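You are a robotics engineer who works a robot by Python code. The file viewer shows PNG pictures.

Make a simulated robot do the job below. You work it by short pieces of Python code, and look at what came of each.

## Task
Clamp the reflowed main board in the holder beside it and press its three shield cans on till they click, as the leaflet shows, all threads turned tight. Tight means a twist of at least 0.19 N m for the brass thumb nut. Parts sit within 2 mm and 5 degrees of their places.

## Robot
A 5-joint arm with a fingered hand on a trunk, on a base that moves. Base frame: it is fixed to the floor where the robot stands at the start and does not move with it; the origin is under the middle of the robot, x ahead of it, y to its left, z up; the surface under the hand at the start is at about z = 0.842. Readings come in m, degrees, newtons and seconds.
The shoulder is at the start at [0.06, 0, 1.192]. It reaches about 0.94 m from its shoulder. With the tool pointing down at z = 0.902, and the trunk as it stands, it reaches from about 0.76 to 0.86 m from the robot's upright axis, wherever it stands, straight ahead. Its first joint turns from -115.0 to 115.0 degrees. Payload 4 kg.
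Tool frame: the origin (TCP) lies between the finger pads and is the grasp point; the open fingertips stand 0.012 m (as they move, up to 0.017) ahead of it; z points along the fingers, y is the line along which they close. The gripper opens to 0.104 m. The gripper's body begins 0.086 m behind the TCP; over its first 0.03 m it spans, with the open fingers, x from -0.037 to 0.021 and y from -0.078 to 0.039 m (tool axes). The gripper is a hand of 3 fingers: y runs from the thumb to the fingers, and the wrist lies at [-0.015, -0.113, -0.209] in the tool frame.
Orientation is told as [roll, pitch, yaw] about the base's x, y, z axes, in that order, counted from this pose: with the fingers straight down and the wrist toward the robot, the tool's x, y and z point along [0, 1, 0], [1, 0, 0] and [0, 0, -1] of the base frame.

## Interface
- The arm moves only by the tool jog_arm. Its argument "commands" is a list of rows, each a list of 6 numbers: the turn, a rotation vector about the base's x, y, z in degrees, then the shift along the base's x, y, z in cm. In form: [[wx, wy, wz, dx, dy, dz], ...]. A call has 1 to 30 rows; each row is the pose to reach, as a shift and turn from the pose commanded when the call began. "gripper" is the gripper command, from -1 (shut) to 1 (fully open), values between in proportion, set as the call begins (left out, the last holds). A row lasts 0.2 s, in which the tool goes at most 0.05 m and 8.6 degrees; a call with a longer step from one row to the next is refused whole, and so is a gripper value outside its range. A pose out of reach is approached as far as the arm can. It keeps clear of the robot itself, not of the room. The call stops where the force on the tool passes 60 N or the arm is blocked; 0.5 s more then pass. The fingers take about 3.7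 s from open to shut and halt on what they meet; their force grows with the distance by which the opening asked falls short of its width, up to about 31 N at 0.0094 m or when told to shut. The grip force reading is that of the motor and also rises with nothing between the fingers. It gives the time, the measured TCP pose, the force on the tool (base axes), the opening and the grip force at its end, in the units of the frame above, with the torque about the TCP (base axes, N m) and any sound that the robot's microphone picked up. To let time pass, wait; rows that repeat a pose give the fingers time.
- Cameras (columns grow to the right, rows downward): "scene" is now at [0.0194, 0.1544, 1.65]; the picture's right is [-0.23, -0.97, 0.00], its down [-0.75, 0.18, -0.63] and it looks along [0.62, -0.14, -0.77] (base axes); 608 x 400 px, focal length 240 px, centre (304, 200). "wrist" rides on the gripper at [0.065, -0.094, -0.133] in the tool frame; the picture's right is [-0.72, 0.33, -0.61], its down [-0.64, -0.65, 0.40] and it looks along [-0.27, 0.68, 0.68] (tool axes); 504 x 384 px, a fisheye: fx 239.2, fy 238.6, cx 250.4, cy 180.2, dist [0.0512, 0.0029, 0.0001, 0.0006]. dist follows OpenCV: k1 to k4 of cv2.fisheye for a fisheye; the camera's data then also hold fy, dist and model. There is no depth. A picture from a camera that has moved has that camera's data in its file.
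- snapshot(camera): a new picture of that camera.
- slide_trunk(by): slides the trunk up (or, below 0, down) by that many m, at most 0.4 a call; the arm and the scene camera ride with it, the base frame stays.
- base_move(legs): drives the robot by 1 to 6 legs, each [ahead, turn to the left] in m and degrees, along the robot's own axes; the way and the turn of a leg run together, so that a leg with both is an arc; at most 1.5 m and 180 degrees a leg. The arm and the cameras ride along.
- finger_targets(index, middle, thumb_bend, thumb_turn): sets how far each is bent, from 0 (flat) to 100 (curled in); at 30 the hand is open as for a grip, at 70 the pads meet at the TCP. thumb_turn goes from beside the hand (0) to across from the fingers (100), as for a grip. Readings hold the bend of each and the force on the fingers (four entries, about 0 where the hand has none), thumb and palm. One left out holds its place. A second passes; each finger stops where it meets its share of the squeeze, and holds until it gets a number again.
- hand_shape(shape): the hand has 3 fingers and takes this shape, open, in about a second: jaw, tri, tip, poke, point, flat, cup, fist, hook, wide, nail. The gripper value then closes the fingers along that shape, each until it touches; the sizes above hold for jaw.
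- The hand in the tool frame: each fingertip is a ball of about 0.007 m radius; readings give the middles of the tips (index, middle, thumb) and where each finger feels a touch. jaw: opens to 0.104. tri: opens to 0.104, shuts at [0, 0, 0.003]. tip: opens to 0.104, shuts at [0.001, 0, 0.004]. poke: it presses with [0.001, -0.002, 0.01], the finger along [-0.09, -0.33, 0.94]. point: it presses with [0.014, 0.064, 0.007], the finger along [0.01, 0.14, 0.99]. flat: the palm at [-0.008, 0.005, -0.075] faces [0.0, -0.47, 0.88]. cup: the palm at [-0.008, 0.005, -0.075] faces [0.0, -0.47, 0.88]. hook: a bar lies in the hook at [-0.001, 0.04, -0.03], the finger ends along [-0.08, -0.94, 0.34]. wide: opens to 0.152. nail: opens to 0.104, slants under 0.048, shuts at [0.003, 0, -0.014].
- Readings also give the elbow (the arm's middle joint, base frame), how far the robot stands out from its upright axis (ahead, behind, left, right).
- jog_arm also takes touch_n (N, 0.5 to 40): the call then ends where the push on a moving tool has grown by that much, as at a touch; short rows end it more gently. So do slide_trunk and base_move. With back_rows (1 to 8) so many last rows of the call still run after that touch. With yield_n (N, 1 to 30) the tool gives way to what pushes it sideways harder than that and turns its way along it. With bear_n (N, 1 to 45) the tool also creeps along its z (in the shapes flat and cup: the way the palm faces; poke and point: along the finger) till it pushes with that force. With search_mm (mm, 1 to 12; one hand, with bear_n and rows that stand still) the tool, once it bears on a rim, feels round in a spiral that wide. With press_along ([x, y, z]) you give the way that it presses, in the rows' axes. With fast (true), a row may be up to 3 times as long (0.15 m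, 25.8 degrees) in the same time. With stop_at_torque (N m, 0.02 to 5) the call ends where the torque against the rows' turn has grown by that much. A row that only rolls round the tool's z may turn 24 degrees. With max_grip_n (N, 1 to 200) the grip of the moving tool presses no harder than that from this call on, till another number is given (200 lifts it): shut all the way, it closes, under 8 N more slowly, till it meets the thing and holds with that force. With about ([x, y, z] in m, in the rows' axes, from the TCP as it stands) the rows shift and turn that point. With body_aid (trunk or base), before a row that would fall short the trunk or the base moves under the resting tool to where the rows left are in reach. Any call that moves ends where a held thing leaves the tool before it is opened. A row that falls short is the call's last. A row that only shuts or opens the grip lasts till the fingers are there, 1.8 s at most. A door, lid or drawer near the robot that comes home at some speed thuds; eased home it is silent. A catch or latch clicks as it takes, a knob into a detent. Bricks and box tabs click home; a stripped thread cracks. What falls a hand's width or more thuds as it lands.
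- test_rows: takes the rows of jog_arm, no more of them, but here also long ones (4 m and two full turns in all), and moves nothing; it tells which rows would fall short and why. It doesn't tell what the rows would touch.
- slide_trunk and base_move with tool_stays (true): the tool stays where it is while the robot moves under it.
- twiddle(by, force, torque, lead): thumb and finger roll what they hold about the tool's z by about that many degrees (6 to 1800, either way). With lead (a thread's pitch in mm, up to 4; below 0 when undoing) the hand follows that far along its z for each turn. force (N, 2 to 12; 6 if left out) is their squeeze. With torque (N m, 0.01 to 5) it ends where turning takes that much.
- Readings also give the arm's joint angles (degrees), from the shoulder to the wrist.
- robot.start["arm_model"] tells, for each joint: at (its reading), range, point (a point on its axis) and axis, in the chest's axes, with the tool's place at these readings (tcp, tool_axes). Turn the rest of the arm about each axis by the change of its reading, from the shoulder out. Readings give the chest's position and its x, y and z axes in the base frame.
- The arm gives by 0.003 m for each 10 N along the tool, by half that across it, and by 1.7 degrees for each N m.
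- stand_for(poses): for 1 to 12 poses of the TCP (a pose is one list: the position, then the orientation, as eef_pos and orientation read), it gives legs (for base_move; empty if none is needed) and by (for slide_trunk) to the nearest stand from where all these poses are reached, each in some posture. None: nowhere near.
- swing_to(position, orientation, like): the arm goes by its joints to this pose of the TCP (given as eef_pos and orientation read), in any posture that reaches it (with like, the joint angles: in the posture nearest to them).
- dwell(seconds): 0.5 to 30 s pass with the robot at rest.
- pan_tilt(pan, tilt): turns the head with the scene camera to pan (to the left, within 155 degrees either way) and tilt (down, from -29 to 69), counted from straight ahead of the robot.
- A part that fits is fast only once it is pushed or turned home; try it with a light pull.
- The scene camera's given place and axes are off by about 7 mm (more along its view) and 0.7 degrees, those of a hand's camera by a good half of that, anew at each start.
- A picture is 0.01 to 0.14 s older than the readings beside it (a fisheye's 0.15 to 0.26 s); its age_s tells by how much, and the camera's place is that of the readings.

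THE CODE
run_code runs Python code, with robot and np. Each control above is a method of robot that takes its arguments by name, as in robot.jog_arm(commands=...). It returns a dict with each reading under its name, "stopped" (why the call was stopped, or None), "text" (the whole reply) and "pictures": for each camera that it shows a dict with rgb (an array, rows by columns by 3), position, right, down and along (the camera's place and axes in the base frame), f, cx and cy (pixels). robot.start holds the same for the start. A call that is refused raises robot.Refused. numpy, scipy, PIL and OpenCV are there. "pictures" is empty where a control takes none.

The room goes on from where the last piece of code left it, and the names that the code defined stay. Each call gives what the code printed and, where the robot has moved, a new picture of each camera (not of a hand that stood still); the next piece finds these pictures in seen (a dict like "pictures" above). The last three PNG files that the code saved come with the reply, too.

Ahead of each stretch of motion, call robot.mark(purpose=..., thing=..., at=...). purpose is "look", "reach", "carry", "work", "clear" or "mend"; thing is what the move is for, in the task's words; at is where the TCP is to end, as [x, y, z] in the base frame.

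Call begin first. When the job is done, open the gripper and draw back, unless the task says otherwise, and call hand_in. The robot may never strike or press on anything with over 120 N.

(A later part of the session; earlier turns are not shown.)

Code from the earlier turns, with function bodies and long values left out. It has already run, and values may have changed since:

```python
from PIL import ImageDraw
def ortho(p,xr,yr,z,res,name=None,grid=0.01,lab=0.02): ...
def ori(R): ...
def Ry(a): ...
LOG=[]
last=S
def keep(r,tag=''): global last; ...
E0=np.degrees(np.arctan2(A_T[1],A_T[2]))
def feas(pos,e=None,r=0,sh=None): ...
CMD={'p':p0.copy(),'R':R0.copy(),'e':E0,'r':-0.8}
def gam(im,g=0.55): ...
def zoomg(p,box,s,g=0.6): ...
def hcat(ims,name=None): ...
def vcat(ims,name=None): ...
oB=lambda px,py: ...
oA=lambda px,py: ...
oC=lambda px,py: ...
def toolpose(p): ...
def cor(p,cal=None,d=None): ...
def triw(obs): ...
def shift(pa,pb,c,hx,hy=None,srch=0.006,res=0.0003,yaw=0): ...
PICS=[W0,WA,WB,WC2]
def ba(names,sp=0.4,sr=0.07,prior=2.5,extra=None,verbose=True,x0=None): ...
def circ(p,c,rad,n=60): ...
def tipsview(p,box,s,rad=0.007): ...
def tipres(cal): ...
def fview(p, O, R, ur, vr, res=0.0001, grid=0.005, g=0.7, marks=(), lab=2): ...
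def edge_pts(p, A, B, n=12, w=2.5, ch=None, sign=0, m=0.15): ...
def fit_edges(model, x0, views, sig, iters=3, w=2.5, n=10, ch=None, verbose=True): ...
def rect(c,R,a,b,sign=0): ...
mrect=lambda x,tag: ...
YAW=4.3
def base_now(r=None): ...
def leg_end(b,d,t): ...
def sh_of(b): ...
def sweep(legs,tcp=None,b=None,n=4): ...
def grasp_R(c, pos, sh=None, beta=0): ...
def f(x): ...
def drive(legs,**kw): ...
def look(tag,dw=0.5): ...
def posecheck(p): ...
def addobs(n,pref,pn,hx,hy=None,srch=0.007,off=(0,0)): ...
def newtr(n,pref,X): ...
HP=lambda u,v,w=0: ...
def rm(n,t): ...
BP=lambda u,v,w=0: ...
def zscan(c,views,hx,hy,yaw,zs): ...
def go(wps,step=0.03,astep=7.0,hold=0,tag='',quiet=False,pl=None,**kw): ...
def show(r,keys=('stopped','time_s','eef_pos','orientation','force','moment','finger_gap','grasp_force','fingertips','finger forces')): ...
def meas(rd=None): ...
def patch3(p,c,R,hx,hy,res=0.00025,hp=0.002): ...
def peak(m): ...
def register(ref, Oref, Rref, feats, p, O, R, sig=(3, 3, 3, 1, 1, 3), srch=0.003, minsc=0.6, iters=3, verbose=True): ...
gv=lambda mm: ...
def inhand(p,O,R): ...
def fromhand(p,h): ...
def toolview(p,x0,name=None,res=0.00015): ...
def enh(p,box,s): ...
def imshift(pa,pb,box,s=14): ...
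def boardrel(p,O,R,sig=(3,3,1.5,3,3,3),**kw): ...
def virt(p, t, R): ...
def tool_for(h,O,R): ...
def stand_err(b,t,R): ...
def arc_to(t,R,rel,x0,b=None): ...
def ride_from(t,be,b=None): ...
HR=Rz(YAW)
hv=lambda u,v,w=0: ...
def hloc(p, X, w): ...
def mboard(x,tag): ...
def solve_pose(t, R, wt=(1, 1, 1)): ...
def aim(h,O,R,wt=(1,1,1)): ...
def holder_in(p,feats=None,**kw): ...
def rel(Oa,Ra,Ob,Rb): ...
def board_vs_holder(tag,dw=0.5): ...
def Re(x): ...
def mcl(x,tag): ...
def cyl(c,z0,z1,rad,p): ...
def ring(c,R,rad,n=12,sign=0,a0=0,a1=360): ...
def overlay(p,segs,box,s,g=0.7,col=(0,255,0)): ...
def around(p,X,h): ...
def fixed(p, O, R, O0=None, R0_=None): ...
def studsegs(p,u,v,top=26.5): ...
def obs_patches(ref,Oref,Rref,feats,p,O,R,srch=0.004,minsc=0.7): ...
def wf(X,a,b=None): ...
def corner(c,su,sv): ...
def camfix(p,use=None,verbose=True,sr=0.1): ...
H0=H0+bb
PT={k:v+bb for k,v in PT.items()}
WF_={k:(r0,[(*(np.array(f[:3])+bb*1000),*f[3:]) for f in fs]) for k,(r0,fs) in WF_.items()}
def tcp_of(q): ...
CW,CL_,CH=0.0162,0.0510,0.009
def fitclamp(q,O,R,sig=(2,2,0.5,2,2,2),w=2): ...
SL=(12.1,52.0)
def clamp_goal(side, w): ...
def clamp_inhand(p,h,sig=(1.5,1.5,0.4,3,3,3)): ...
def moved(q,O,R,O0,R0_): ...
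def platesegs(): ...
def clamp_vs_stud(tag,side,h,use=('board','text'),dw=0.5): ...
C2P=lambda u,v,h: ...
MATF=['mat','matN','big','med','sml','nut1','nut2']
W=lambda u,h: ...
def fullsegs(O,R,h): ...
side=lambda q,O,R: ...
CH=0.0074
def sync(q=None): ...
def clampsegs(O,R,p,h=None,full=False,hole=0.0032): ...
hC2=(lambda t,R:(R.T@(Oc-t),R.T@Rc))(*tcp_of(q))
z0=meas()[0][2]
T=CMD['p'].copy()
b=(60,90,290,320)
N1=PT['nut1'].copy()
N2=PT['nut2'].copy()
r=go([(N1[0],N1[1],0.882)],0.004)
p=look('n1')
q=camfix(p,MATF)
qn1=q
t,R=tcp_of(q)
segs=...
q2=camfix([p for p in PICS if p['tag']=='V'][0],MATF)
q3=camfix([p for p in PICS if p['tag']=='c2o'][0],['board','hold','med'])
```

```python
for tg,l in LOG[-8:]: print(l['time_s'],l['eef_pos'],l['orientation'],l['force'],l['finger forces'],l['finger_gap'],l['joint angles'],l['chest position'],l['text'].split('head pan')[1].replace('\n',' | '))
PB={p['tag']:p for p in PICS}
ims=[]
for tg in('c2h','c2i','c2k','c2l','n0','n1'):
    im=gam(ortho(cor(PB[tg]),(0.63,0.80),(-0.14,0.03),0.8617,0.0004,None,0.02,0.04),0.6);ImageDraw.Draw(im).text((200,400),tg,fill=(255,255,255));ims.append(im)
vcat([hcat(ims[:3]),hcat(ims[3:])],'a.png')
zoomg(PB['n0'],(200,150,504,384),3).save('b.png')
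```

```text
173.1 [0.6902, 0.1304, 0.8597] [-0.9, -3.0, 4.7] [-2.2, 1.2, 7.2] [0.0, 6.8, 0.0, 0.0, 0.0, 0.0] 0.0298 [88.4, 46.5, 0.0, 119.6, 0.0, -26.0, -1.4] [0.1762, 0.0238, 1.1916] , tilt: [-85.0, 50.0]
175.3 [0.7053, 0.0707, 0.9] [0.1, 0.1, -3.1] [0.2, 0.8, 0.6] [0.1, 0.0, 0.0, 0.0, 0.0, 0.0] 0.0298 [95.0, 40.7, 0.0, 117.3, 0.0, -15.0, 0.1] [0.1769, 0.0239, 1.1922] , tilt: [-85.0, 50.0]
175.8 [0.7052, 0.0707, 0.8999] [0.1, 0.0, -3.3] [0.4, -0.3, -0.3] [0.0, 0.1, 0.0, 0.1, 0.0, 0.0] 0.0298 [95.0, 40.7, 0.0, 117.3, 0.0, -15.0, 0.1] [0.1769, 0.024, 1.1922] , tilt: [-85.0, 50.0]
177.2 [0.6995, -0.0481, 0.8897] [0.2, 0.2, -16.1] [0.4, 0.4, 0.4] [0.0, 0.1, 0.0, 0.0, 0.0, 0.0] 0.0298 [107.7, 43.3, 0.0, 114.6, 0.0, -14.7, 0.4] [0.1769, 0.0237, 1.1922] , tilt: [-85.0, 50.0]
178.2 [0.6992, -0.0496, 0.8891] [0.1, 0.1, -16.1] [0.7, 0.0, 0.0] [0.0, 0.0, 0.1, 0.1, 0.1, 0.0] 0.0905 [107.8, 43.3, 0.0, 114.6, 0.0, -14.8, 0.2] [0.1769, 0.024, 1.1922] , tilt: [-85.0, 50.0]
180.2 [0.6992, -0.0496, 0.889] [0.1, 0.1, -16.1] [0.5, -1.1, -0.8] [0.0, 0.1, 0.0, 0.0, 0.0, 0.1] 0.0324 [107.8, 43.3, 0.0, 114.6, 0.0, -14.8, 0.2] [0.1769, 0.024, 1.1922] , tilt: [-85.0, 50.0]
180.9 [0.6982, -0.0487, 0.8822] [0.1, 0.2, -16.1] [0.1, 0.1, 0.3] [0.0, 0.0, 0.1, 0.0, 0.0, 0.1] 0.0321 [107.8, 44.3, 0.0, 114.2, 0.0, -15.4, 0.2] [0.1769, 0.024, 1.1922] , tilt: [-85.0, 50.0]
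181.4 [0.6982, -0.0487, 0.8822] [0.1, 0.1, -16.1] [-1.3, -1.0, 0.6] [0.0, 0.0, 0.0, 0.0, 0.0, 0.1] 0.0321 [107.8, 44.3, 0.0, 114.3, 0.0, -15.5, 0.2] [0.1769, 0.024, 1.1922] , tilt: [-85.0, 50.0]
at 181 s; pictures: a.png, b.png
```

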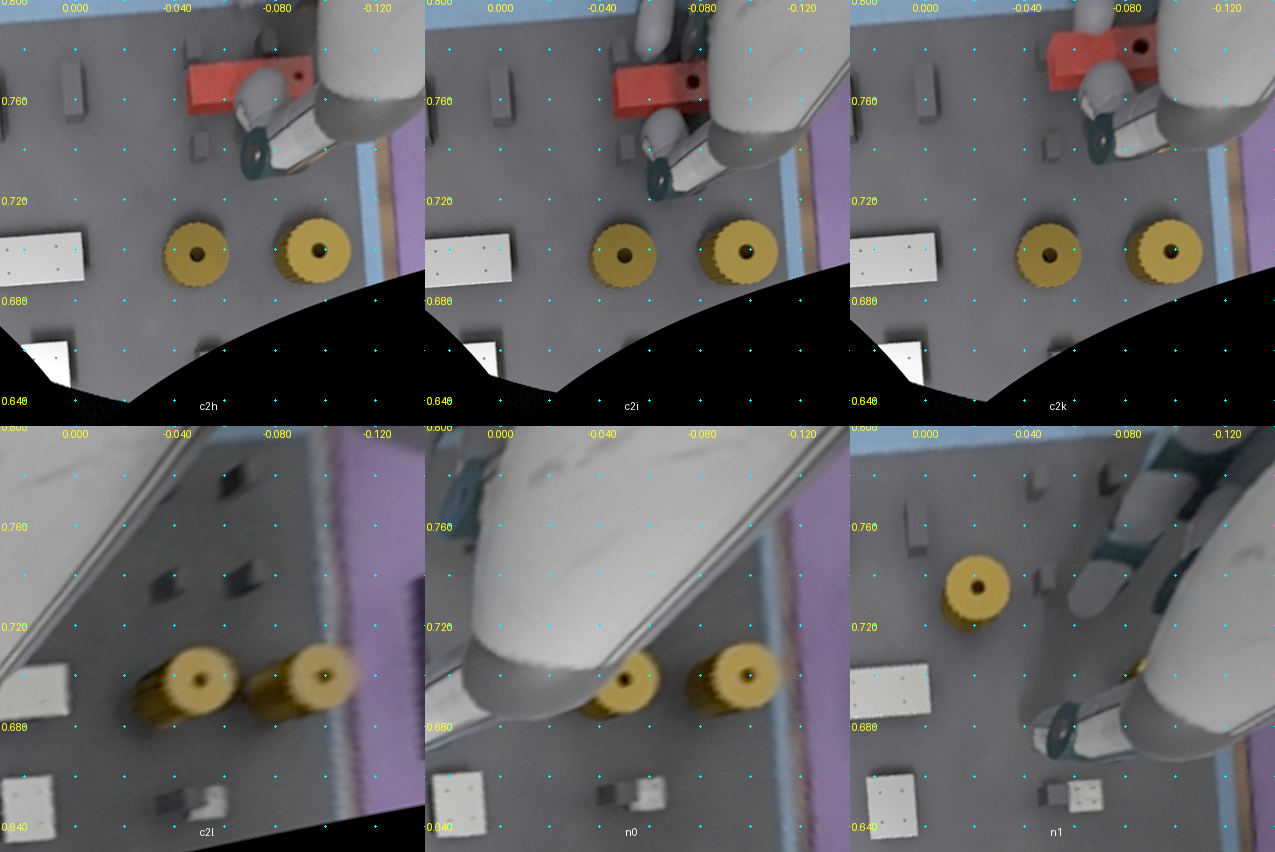

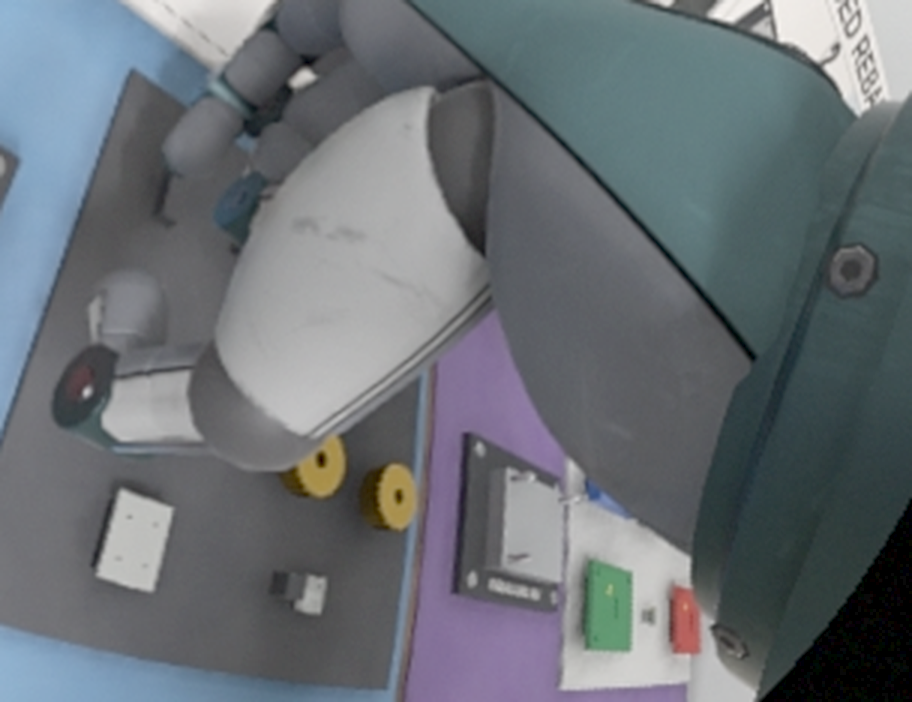

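```python
YEL=(0.7,0.3,-1.0)
def nutsegs(c,R,q,rad=0.0129,outer=True,hole=0.0028):
    s=[(x[0],x[1],-1,(1,.5,0),1) for x in ring(c,R,hole,14)]
    if outer: s+=[(x[0],x[1],1,YEL,1) for x in ring(c,R,rad,48)]
    return s
def fitnut(q,c,sz=0.0001,w=2.5):
    x=fit_edges(lambda x,tag:nutsegs(x[:3],0,q,x[3],hole=x[4]),[*c,0.0129,0.0028],[q],[.003,.003,sz,.0005,.0005],w=w);return x[:3]
N1=fitnut(qn1,[0.7355,-0.0215,N1[2]],w=4)
for k in('nut1','nut2','c1'): WF_.pop(k)
MATF=['mat','matN','big','med','sml']
sync(qn1)
r=go([(N1[0],N1[1],0.881)],0.015,gripper=gv(36))
p=look('n2');q=camfix(p,MATF+['hold']);N1=fitnut(q,N1)
t,R=tcp_of(q);print(t,meas()[0],'nut in tool',(R.T@(N1-t)*1000).round(1))
overlay(q,nutsegs(N1,0,q),(170,170,300,300),6).save('a.png')
```

```text
n 62 rms px 0.12 x [0.7366, -0.0202, 0.8617, 0.0127, 0.0028] sd [0.0001, 0.0001, 0.0001, 0.0, 0.0001]
stopped None | time_s 182.6 | eef_pos [0.7364, -0.0187, 0.8796] | orientation [0.1, 0.3, -12.2] | force [0.3, -0.2, -0.5] | moment [-0.01, 0.03, -0.02] | finger_gap 0.0321 | grasp_force 0.1 | fingertips [[0.0011, 0.0244, 0.005], [-0.0088, -0.0043, -0.0479], [-0.0008, -0.0266, 0.003]] | finger forces [0.0, 0.1, 0.0, 0.1, 0.1, 0.1]
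  cmd [ 0.7366 -0.0202  0.881 ] [  0.     0.   -12.02] meas [ 0.7371 -0.0195  0.8803]
n2 n 10 rms 0.29 [ 0.07 -0.01  0.07 -0.07  0.36 -0.04]
n 57 rms px 0.27 x [0.7369, -0.0201, 0.8617, 0.0126, 0.0028] sd [0.0001, 0.0001, 0.0001, 0.0, 0.0001]
[ 0.73620819 -0.02000181  0.88089898] [ 0.73672794 -0.01948305  0.88016981] nut in tool [-0.   0.8 19.2]
at 183 s; pictures: scene, wrist, a.png
```

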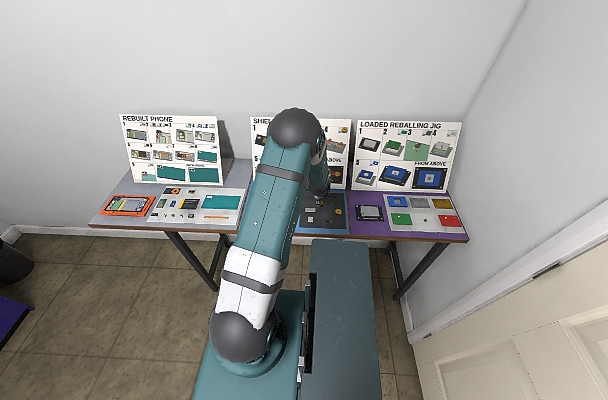

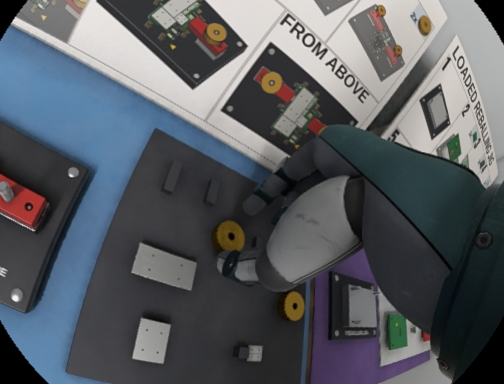

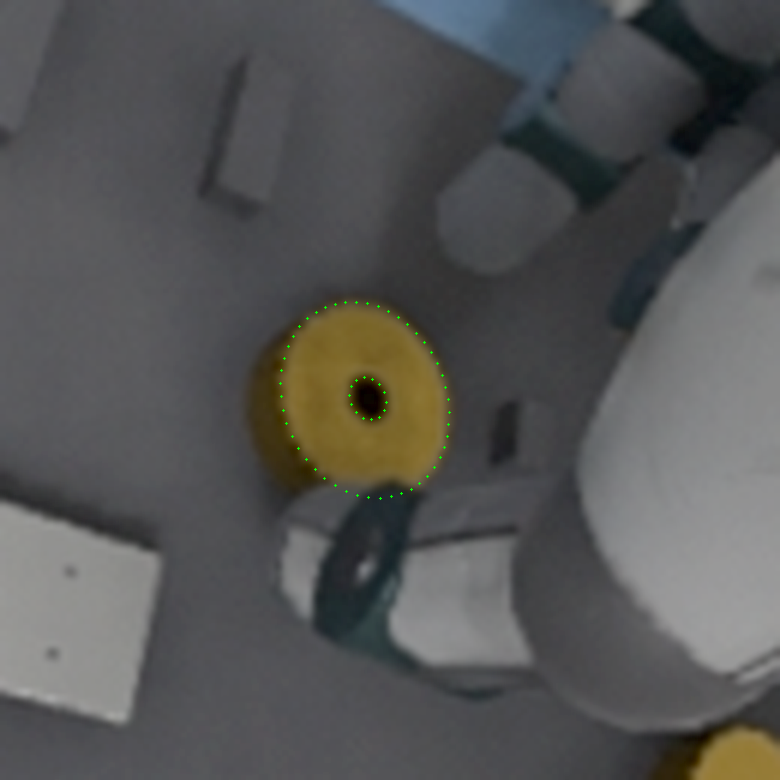

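```python
def pick_nut(N,q,tag):
    t,R=tcp_of(q);T=CMD['p']+(N-t)+[0,0,-0.0011]
    r=go([(T[0],T[1],T[2]+0.012),tuple(T)],0.005,quiet=True)
    r=go([tuple(T)],hold=1,gripper=-1,max_grip_n=7)
    p=look(tag+'g');q=camfix(p,MATF+['hold']);N=fitnut(q,N);t,R=tcp_of(q);h=R.T@(N-t);print('nut in tool',(h*1000).round(1))
    return h,q,N
hN,qN,N1=pick_nut(N1,q,'n1')
robot.mark(purpose='carry',thing='brass thumb nut',at=hv(*SL,38).round(4).tolist())
T=CMD['p'].copy();tS=hv(*SL,22.5+16+4);RS=feas(tS);tS=tS-RS@hN
r=go([(T[0],T[1],0.875),(T[0]-0.005,T[1]+0.02,0.90),(0.715,0.07,0.915),(tS[0],tS[1]-0.02,0.915),(*tS,E0,0)],0.022)
def nut_vs_stud(tag,h,side,use=('board','hold','blkL'),dw=0.5):
    p=look(tag,dw);q=camfix(p,list(use));t,R=tcp_of(q);c=fitnut(q,t+R@h,0.0002)
    print('nut top in holder',(HR.T@(c-H0)*1000).round(2),'stud',side,'in tool',(R.T@(c-t)*1000).round(1),'force',last.get('mean force'),'ori',ori(R).round(2))
    b=(150,175,290,315);hcat([overlay(q,nutsegs(c,0,q)+ring(c-[0,0,0.010],0,0.0127,30)+studsegs(q,*side,22.5),b,5),zoomg(p,b,5,0.6)],'a.png');return q,c
q,c=nut_vs_stud('n3',hN,SL)
```

```text
stopped None | time_s 186.0 | eef_pos [0.7378, -0.0207, 0.8605] | orientation [0.1, 0.1, -12.4] | force [-0.8, 0.1, 0.6] | moment [0.01, 0.0, -0.04] | finger_gap 0.0169 | grasp_force 7.3 | fingertips [[0.0015, 0.0157, 0.0052], [-0.0088, -0.0042, -0.0528], [0.0, -0.0182, 0.0026]] | finger forces [6.7, 0.0, 0.0, 0.0, 6.7, 0.0]
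  extra: {'touch': [[-0.0005, 0.0121, 0.0051], None, [-0.0016, -0.0129, 0.003]]}
  cmd [ 0.7373 -0.0203  0.8607] [  0.     0.   -12.02] meas [ 0.7374 -0.0203  0.8606]
n1g n 8 rms 0.21 [-0.02  0.12  0.17  1.87 -0.61  1.3 ]
n 49 rms px 0.36 x [0.7354, -0.0206, 0.8617, 0.0125, 0.0028] sd [0.0001, 0.0001, 0.0001, 0.0, 0.0001]
nut in tool [-0.6 -1.  -0.5]
stopped None | time_s 190.2 | eef_pos [0.6894, 0.2243, 0.9047] | orientation [0.2, 0.0, 13.5] | force [0.7, 0.9, -1.4] | moment [0.03, -0.04, 0.02] | finger_gap 0.0186 | grasp_force 7.2 | fingertips [[0.0014, 0.0159, 0.0046], [-0.0091, -0.0029, -0.0588], [0.0, -0.0182, 0.0026]] | finger forces [6.6, 0.0, 0.0, 0.0, 6.5, 0.0]
  extra: {'touch': [[-0.0004, 0.0122, 0.0044], None, [-0.0002, -0.0128, 0.0038]]}
  cmd [0.689  0.2242 0.9057] [ 0.    0.   13.63] meas [0.6899 0.2242 0.9052]
n3 n 11 rms 0.28 [-0.07  0.   -0.17  0.33  0.12 -1.4 ]
n 49 rms px 0.42 x [0.6889, 0.2237, 0.9044, 0.0123, 0.0029] sd [0.0002, 0.0001, 0.0002, 0.0001, 0.0001]
nut top in holder [12.82 52.22 40.66] stud (12.1, 52.0) in tool [-0.5 -0.9 -0.5] force [0.29, -0.12, -0.26] ori [ 0.13  0.13 13.34]
at 191 s; pictures: scene, wrist, a.png
```

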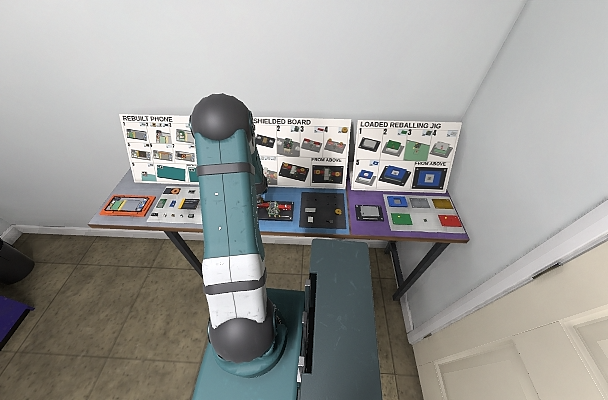

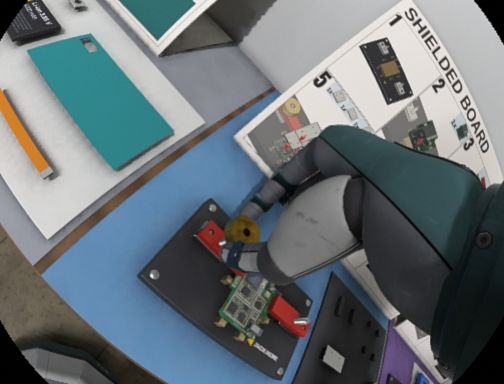

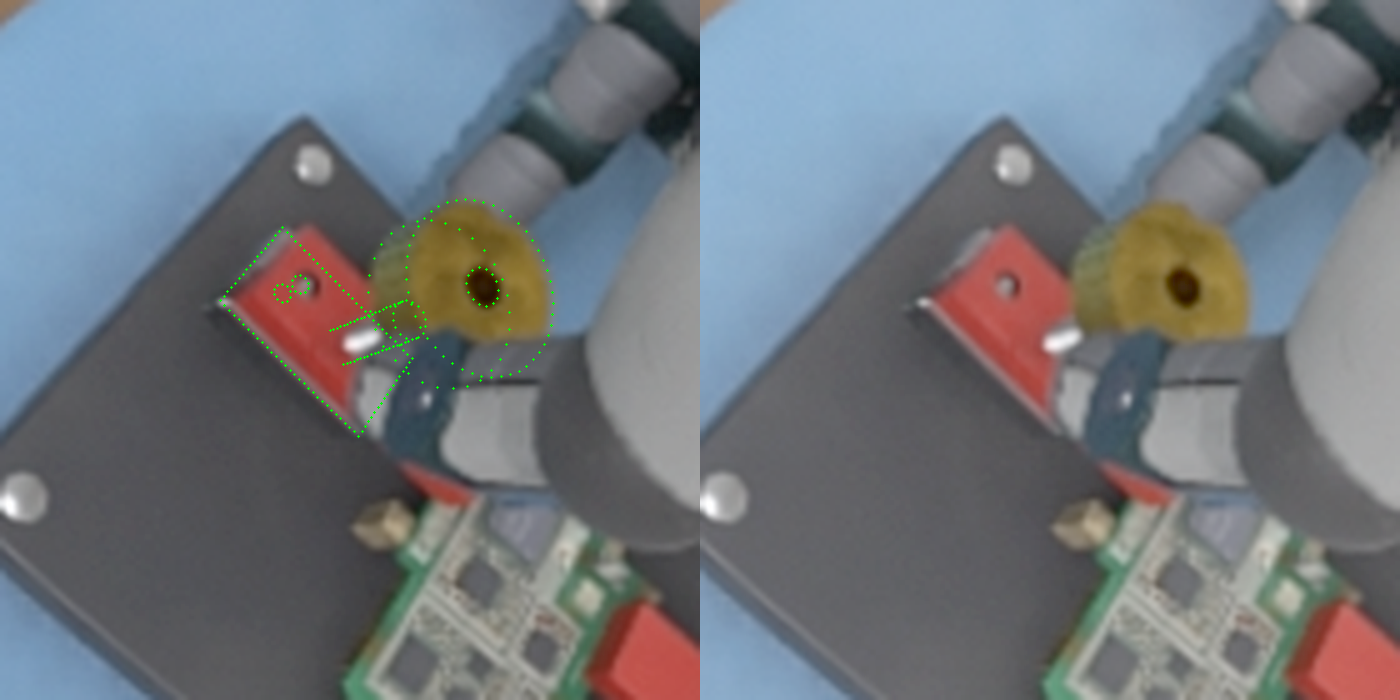

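```python
import inspect
q,c=nut_vs_stud('n1a',hN,SL,dw=0)
from PIL import Image
p=PICS['n1a'] if 'n1a' in PICS else None
print(type(PICS), hN)
Image.fromarray(q['rgb']).resize((1008,768),Image.LANCZOS).save('b.png')
s=robot.snapshot(camera='scene')
Image.fromarray(s['pictures']['scene']['rgb']).resize((1216,800),Image.LANCZOS).save('c.png')
```

```text
n1a n 12 rms 0.29 [-0.12  0.01 -0.2   0.41  0.36 -1.47]
n 49 rms px 0.38 x [0.6889, 0.2238, 0.9043, 0.0124, 0.0029] sd [0.0002, 0.0001, 0.0002, 0.0, 0.0001]
nut top in holder [12.84 52.28 40.62] stud (12.1, 52.0) in tool [-0.5 -0.9 -0.5] force [0.29, -0.12, -0.26] ori [ 0.08  0.15 13.31]
<class 'list'> [-0.00059446 -0.00097002 -0.00052644]
at 191 s; pictures: a.png, b.png, c.png
```

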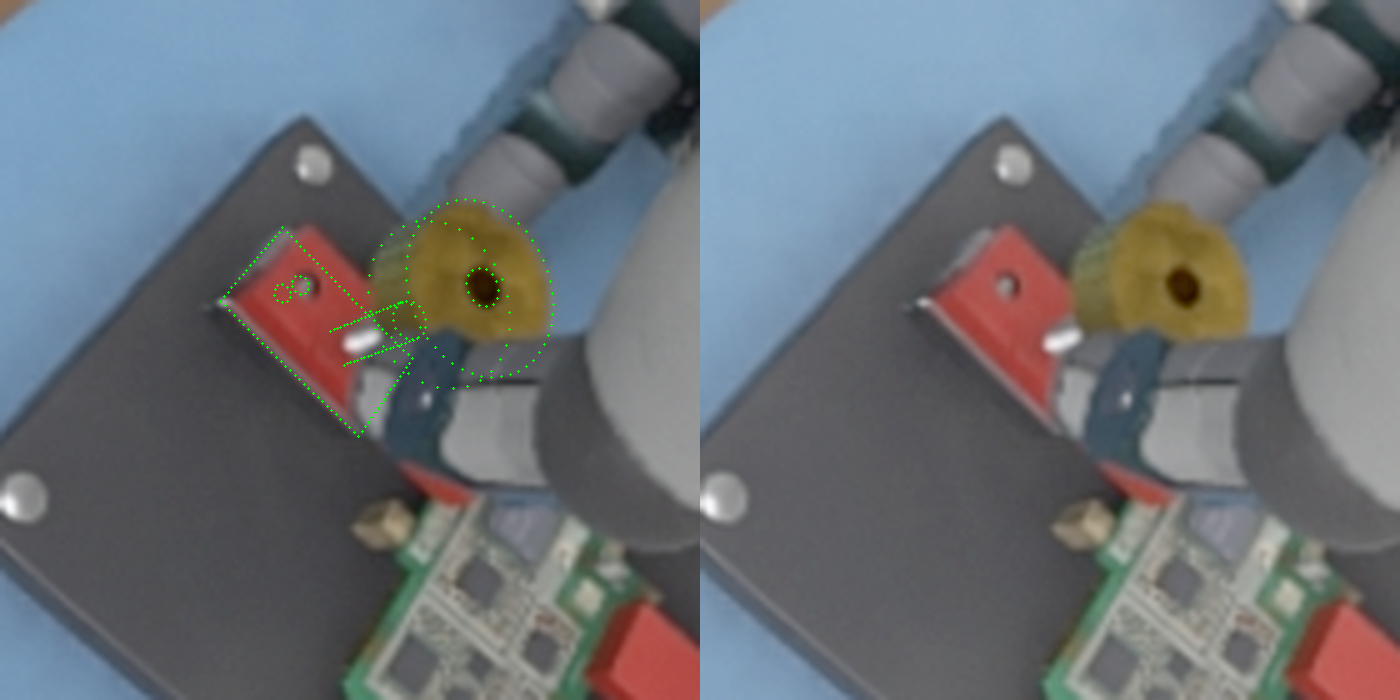

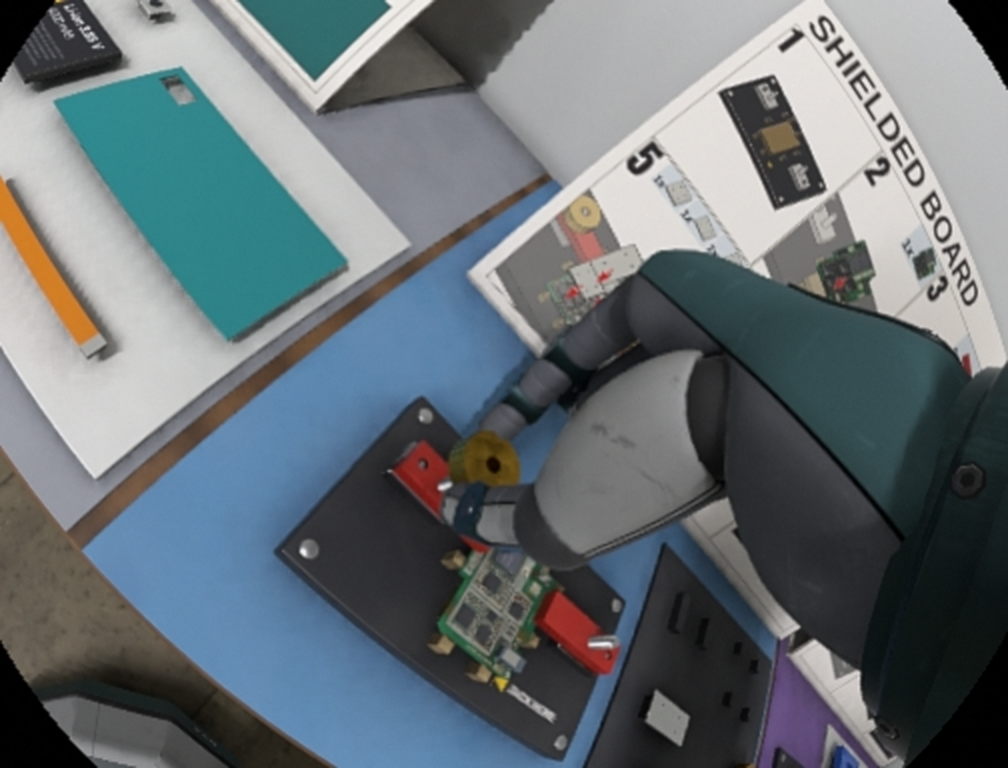

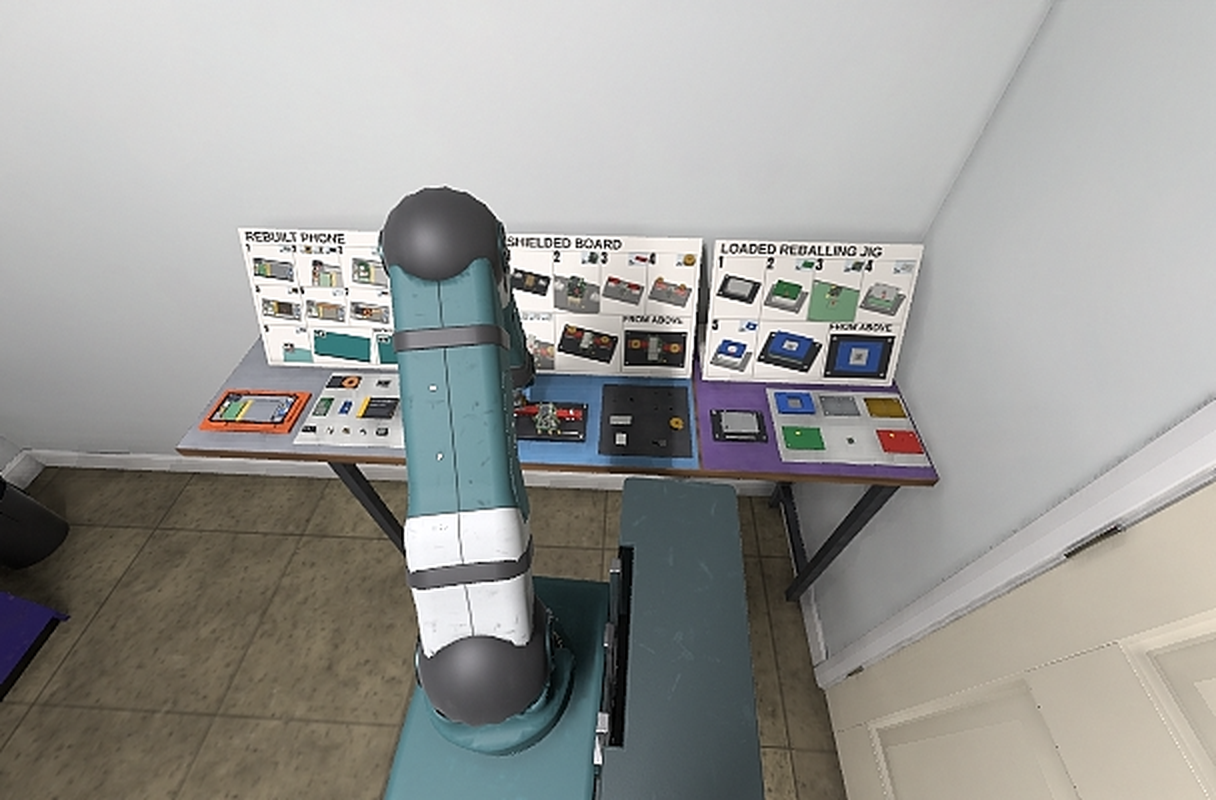

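```python
d=hv(SL[0],SL[1],40.62)-c
T=CMD['p']+d
robot.mark(purpose='carry',thing='brass thumb nut',at=[float(T[0]),float(T[1]),float(T[2]-0.005)])
r=go([(T[0],T[1],T[2]-0.0007),(T[0],T[1],T[2]-0.011)],0.0007,touch_n=2.5)
q,c=nut_vs_stud('n1b',hN,SL)
```

```text
stopped None | time_s 194.4 | eef_pos [0.6887, 0.224, 0.895] | orientation [0.2, 0.0, 13.5] | force [-0.1, 0.5, 0.5] | moment [0.01, -0.02, 0.01] | finger_gap 0.0186 | grasp_force 7.0 | fingertips [[0.0014, 0.0159, 0.0046], [-0.0091, -0.0029, -0.0588], [0.0, -0.0182, 0.0026]] | finger forces [6.7, 0.0, 0.0, 0.0, 6.5, 0.1]
  extra: {'touch': [[-0.0003, 0.0122, 0.0045], None, [-0.001, -0.0131, 0.003]]}
  cmd [0.6883 0.2239 0.8947] [ 0.    0.   13.62] meas [0.6891 0.224  0.8955]
n1b n 12 rms 0.27 [ 0.01 -0.02 -0.17  0.64  1.48 -2.58]
n 48 rms px 0.43 x [0.6881, 0.2229, 0.894, 0.0124, 0.0028] sd [0.0002, 0.0001, 0.0002, 0.0, 0.0001]
nut top in holder [11.94 51.46 30.32] stud (12.1, 52.0) in tool [-0.6 -0.8 -0.5] force [-0.17, -0.16, -0.36] ori [ 0.03  0.18 13.35]
at 195 s; pictures: scene, wrist, a.png
```

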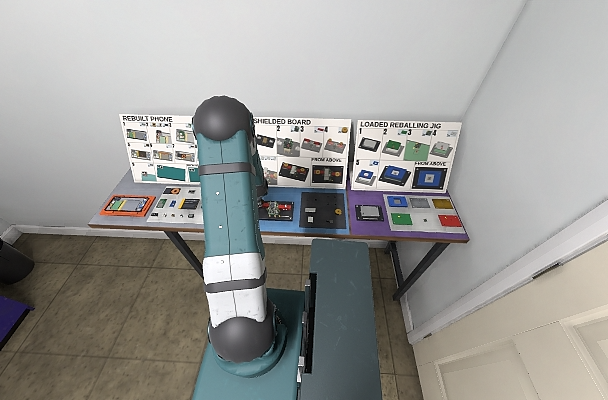

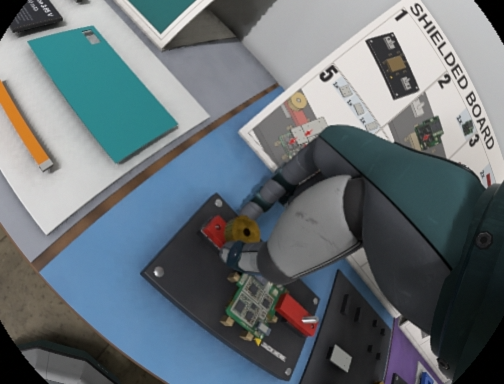

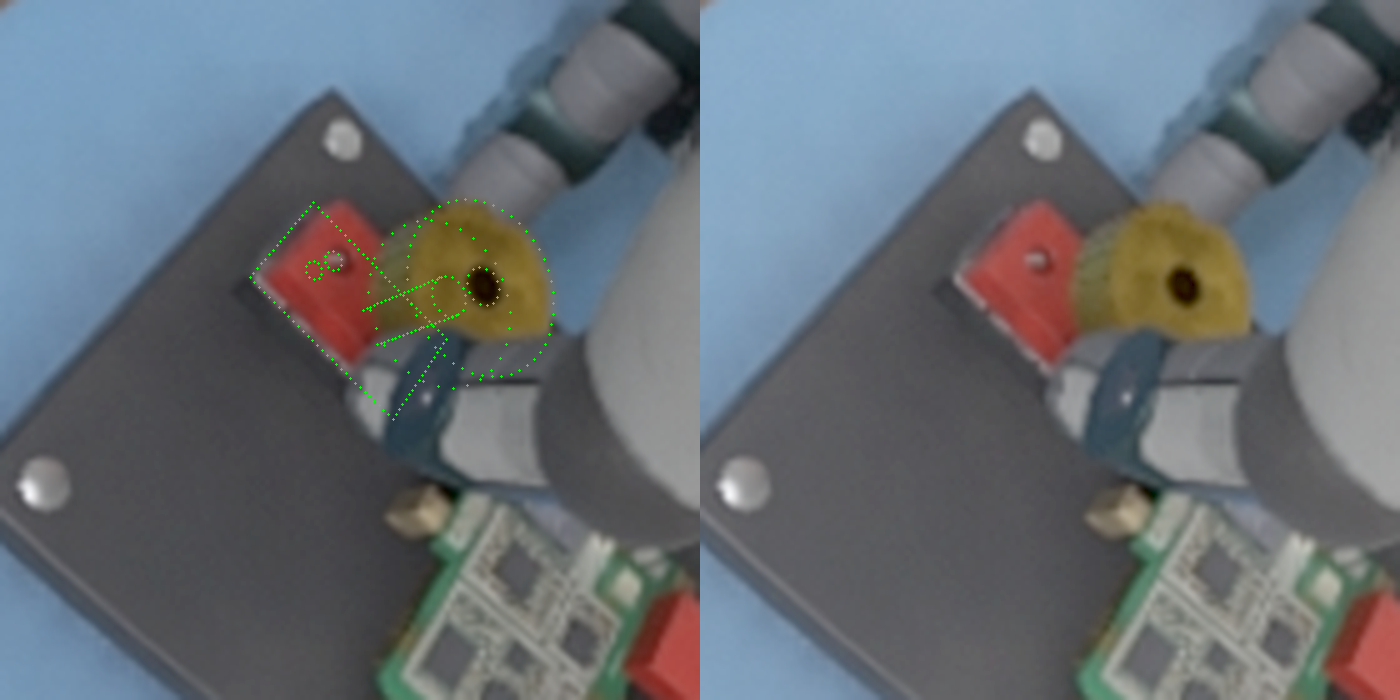

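```python
T=CMD['p']+np.array([0.0001,0.0003,0])
r=go([(T[0],T[1],T[2]-0.0006),(T[0],T[1],T[2]-0.008)],0.0006,touch_n=2.5)
q,c=nut_vs_stud('n1c',hN,SL)
```

```text
stopped stopped in row 7: the force on the tool changed by as much as was asked; the commanded pose now lies on the row's line, as far along as the tool got | time_s 196.9 | eef_pos [0.689, 0.2243, 0.8899] | orientation [0.2, 0.0, 13.5] | force [0.8, -1.3, -1.8] | moment [0.0, 0.0, 0.0] | finger_gap 0.0192 | grasp_force 7.1 | fingertips [[0.0014, 0.0159, 0.0046], [-0.0091, -0.0029, -0.0588], [0.0002, -0.0175, 0.0029]] | finger forces [6.2, 0.0, 0.1, 0.0, 6.1, 0.0]
  extra: {'touch': [[0.0, 0.0122, 0.0044], None, [0.0002, -0.0136, 0.0023]]}
  cmd [0.6884 0.2242 0.8912] [ 0.    0.   13.64] meas [0.6894 0.2241 0.8912]
n1c n 12 rms 0.29 [-0.06  0.   -0.13  1.27  1.06 -2.16]
n 47 rms px 0.39 x [0.6882, 0.2234, 0.8907, 0.0125, 0.0029] sd [0.0002, 0.0001, 0.0002, 0.0, 0.0001]
nut top in holder [12.12 51.93 27.03] stud (12.1, 52.0) in tool [-0.5 -1.1 -0.5] force [0.1, -0.65, -1.29] ori [ 0.04  0.12 13.3 ]
at 197 s; pictures: scene, wrist, a.png
```

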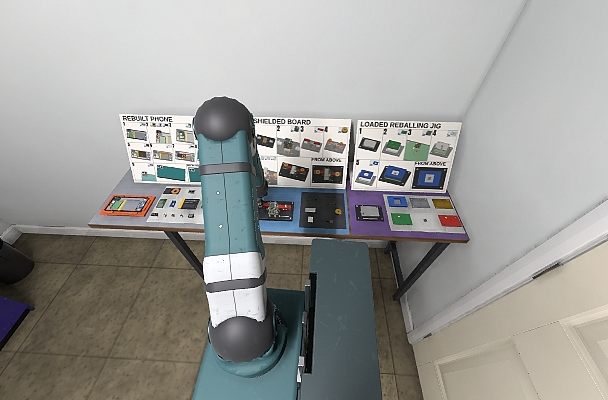

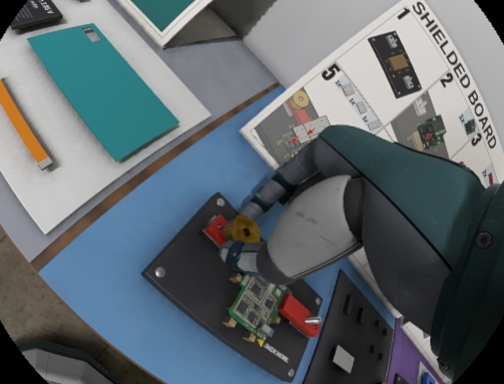

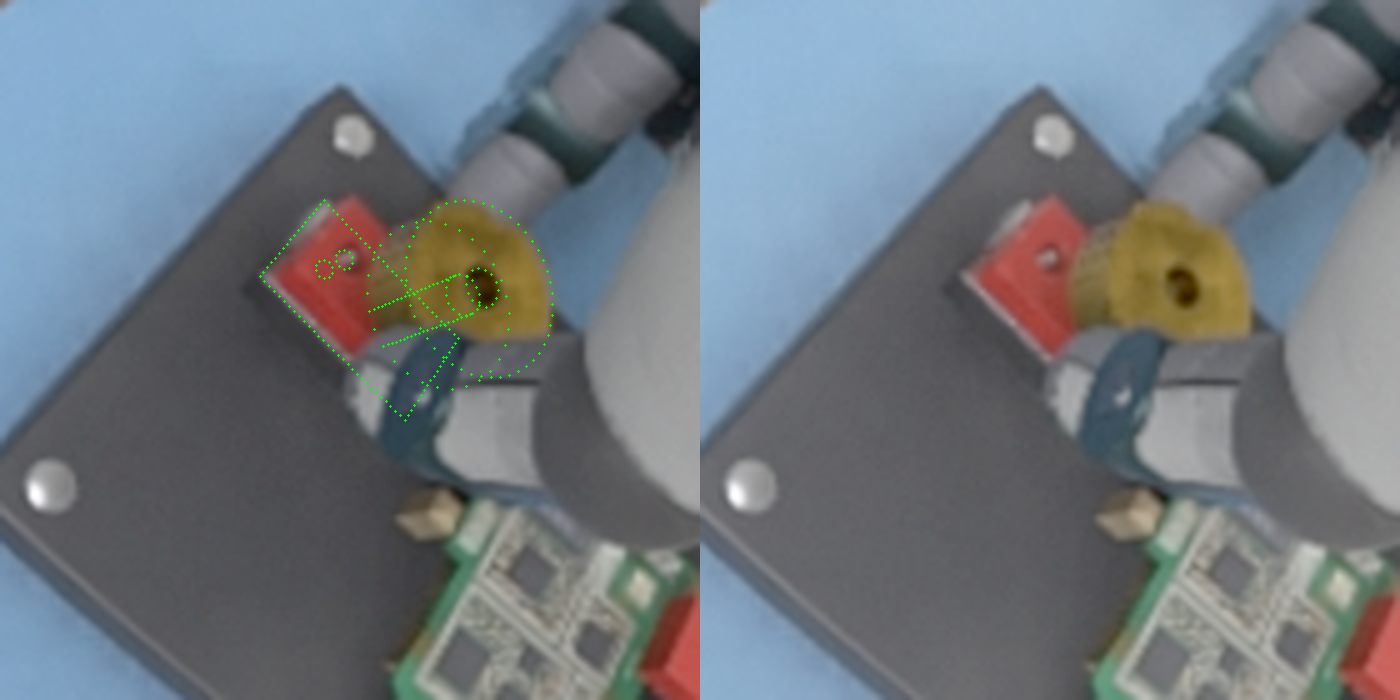

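```python
robot.mark(purpose='work',thing='brass thumb nut',at=[float(x) for x in CMD['p']-[0,0,0.003]])
r=keep(robot.twiddle(by=360,lead=1.0,torque=0.24),'tw1')
print(r['text'])
sync()
q,c=nut_vs_stud('n1d',hN,SL)
```

```text
time_s: 215.9
eef_pos: [0.6886, 0.2247, 0.8897]
orientation: [0.2, 0.0, 13.5]
force: [1.0, 0.4, -0.1]
moment: [0.0, -0.04, 0.0]
finger_gap: 0.0277
grasp_force: 0.1
shape: tip
bend: [60.0, 96.0, 61.0, 100.0]
finger forces: [0.0, 0.0, 0.0, 0.0, 0.0, 0.1]
fingertips: [[0.0078, 0.0197, 0.0032], [-0.0091, -0.003, -0.052], [-0.0061, -0.0221, 0.0029]]
joint angles: [78.3, 42.4, 0.0, 116.4, 0.0, -15.8, 0.2]
elbow: [0.4219, 0.1438, 1.4188]
trunk travel left (down, up): [-0.705, 0.285]
robot x, y, heading: [0.1759, 0.0242, 92.0]
stands out: [0.286, 0.286, 0.326, 0.564]
chest position: [0.1769, 0.024, 1.1922]
chest axes: [[-0.0348, 0.9994, 0.0], [-0.9994, -0.0348, 0.0001], [0.0001, 0.0, 1.0]]
head pan, tilt: [-85.0, 50.0]
fingers rolled: 358.0
strokes: 9
n1d n 12 rms 0.29 [-0.02 -0.01 -0.13  1.35  0.74 -2.29]
n 59 rms px 0.33 x [0.6876, 0.2236, 0.8903, 0.0124, 0.0029] sd [0.0002, 0.0001, 0.0002, 0.0, 0.0001]
nut top in holder [11.53 52.23 26.57] stud (12.1, 52.0) in tool [-0.3 -1.3 -0.5] force [0.06, 0.36, 0.12] ori [ 0.09  0.09 13.32]
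at 216 s; pictures: scene, wrist, a.png
```

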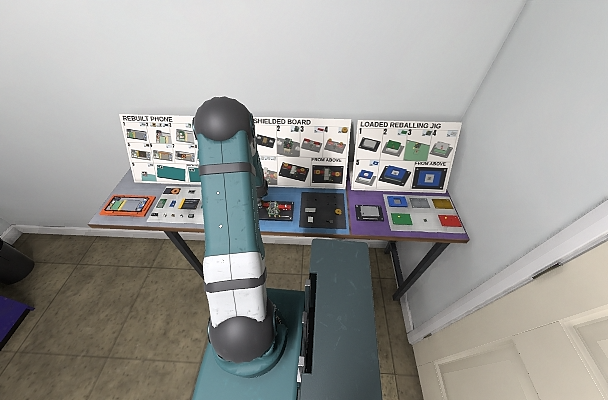

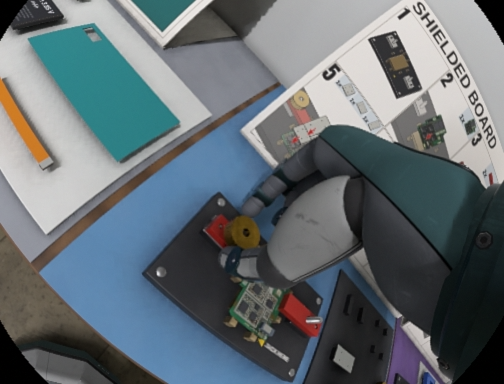

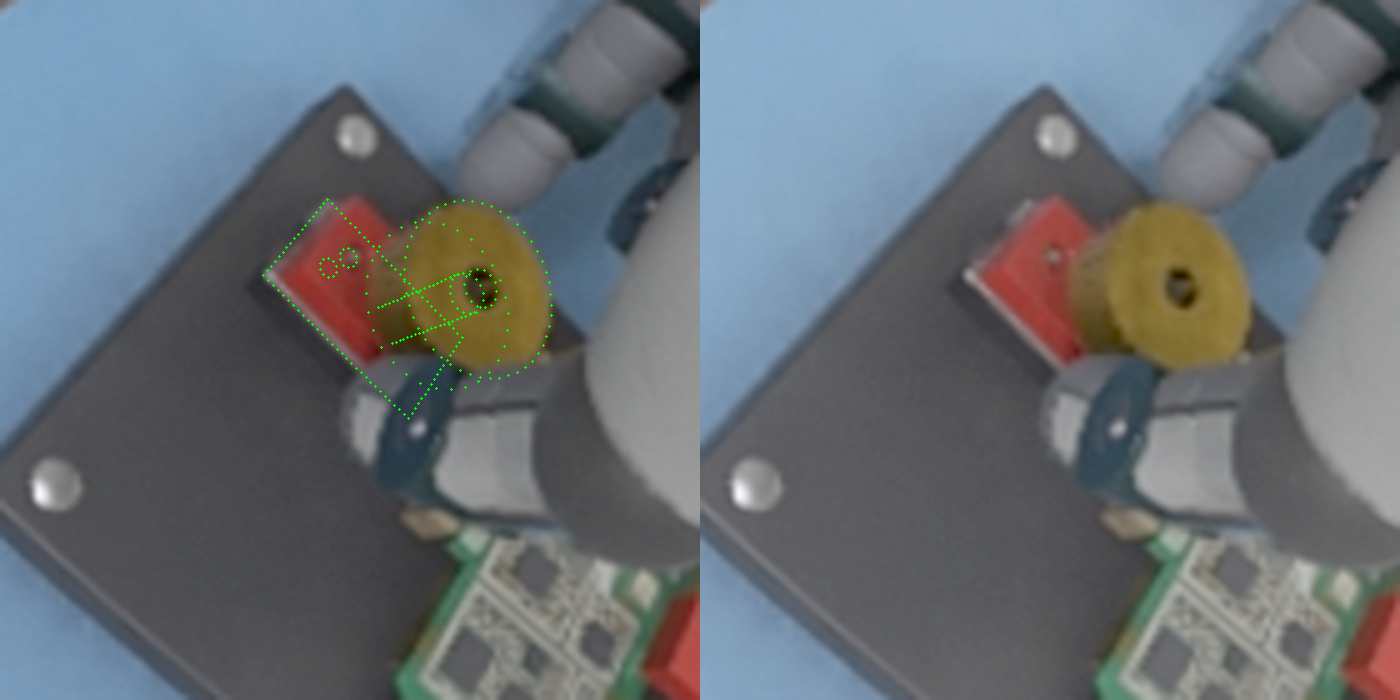

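```python
def nut_w(q,side,w0):
    x=fit_edges(lambda x,tag:nutsegs(hv(x[0]*1000,x[1]*1000,x[2]*1000),0,q,x[3],hole=x[4]),[side[0]/1000,side[1]/1000,w0/1000,0.0124,0.0029],[q],[.00003,.00003,.003,.0001,.0002],w=2.5);return x[2]*1000
print(nut_w(q,SL,26))
r=keep(robot.jog_arm(commands=[[0,0,0,0,0,0]],max_grip_n=200),'lim');show(r)
r=keep(robot.twiddle(by=1080,lead=1.0,torque=0.24),'tw2')
print(r['text'])
sync()
q,c=nut_vs_stud('n1e',hN,SL);print(nut_w(q,SL,(c-H0)[2]*1000))
```

```text
n 60 rms px 0.36 x [0.0121, 0.052, 0.0259, 0.0125, 0.0029] sd [0.0, 0.0, 0.0001, 0.0, 0.0001]
25.85976546397033
stopped None | time_s 216.7 | eef_pos [0.6885, 0.2247, 0.8897] | orientation [0.2, 0.0, 13.5] | force [0.6, 0.0, -0.5] | moment [0.01, -0.01, 0.02] | finger_gap 0.0279 | grasp_force 0.0 | fingertips [[-0.0002, 0.0219, 0.0035], [-0.0094, -0.0029, -0.0469], [0.0002, -0.0222, 0.0033]] | finger forces [0.1, 0.1, 0.0, 0.1, 0.0, 0.0]
  extra: {'mean force': [0.08, -0.25, -0.62]}
time_s: 263.7
eef_pos: [0.687, 0.2262, 0.89]
orientation: [0.2, 0.0, 13.6]
force: [0.2, 1.1, -0.1]
mean force: [0.23, 0.38, 0.13]
moment: [0.01, -0.01, 0.01]
finger_gap: 0.0194
grasp_force: 6.8
shape: tip
bend: [62.0, 100.0, 62.0, 100.0]
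finger forces: [6.4, 0.1, 0.0, 0.0, 5.5, 0.1]
fingertips: [[0.0008, 0.0168, 0.0048], [-0.0084, -0.0043, -0.0567], [-0.0001, -0.0168, 0.0032]]
touch: [[-0.0013, 0.0119, 0.004], -, [-0.0009, -0.0116, 0.0031]]
joint angles: [78.3, 42.8, 0.0, 116.4, 0.0, -16.2, 0.2]
elbow: [0.4261, 0.1464, 1.4152]
trunk travel left (down, up): [-0.705, 0.285]
robot x, y, heading: [0.1759, 0.0242, 92.0]
stands out: [0.286, 0.286, 0.326, 0.564]
chest position: [0.1769, 0.0242, 1.1922]
chest axes: [[-0.0348, 0.9994, -0.0002], [-0.9994, -0.0348, 0.0001], [0.0001, 0.0002, 1.0]]
head pan, tilt: [-85.0, 50.0]
fingers rolled: 776.0
strokes: 20
stopped: the wrist has no room to roll
n1e n 11 rms 0.35 [-0.1   0.01 -0.19  0.7   0.29 -0.74]
n 44 rms px 0.47 x [0.6877, 0.2236, 0.8875, 0.0125, 0.0032] sd [0.0002, 0.0001, 0.0002, 0.0001, 0.0001]
nut top in holder [11.63 52.17 23.81] stud (12.1, 52.0) in tool [-1.1 -0.9 -0.5] force [0.08, 1.85, -0.16] ori [ 0.13  0.08 13.43]
n 44 rms px 0.48 x [0.0121, 0.052, 0.0232, 0.0125, 0.0032] sd [0.0, 0.0, 0.0001, 0.0, 0.0001]
23.245854645500817
at 264 s; pictures: scene, wrist, a.png
```

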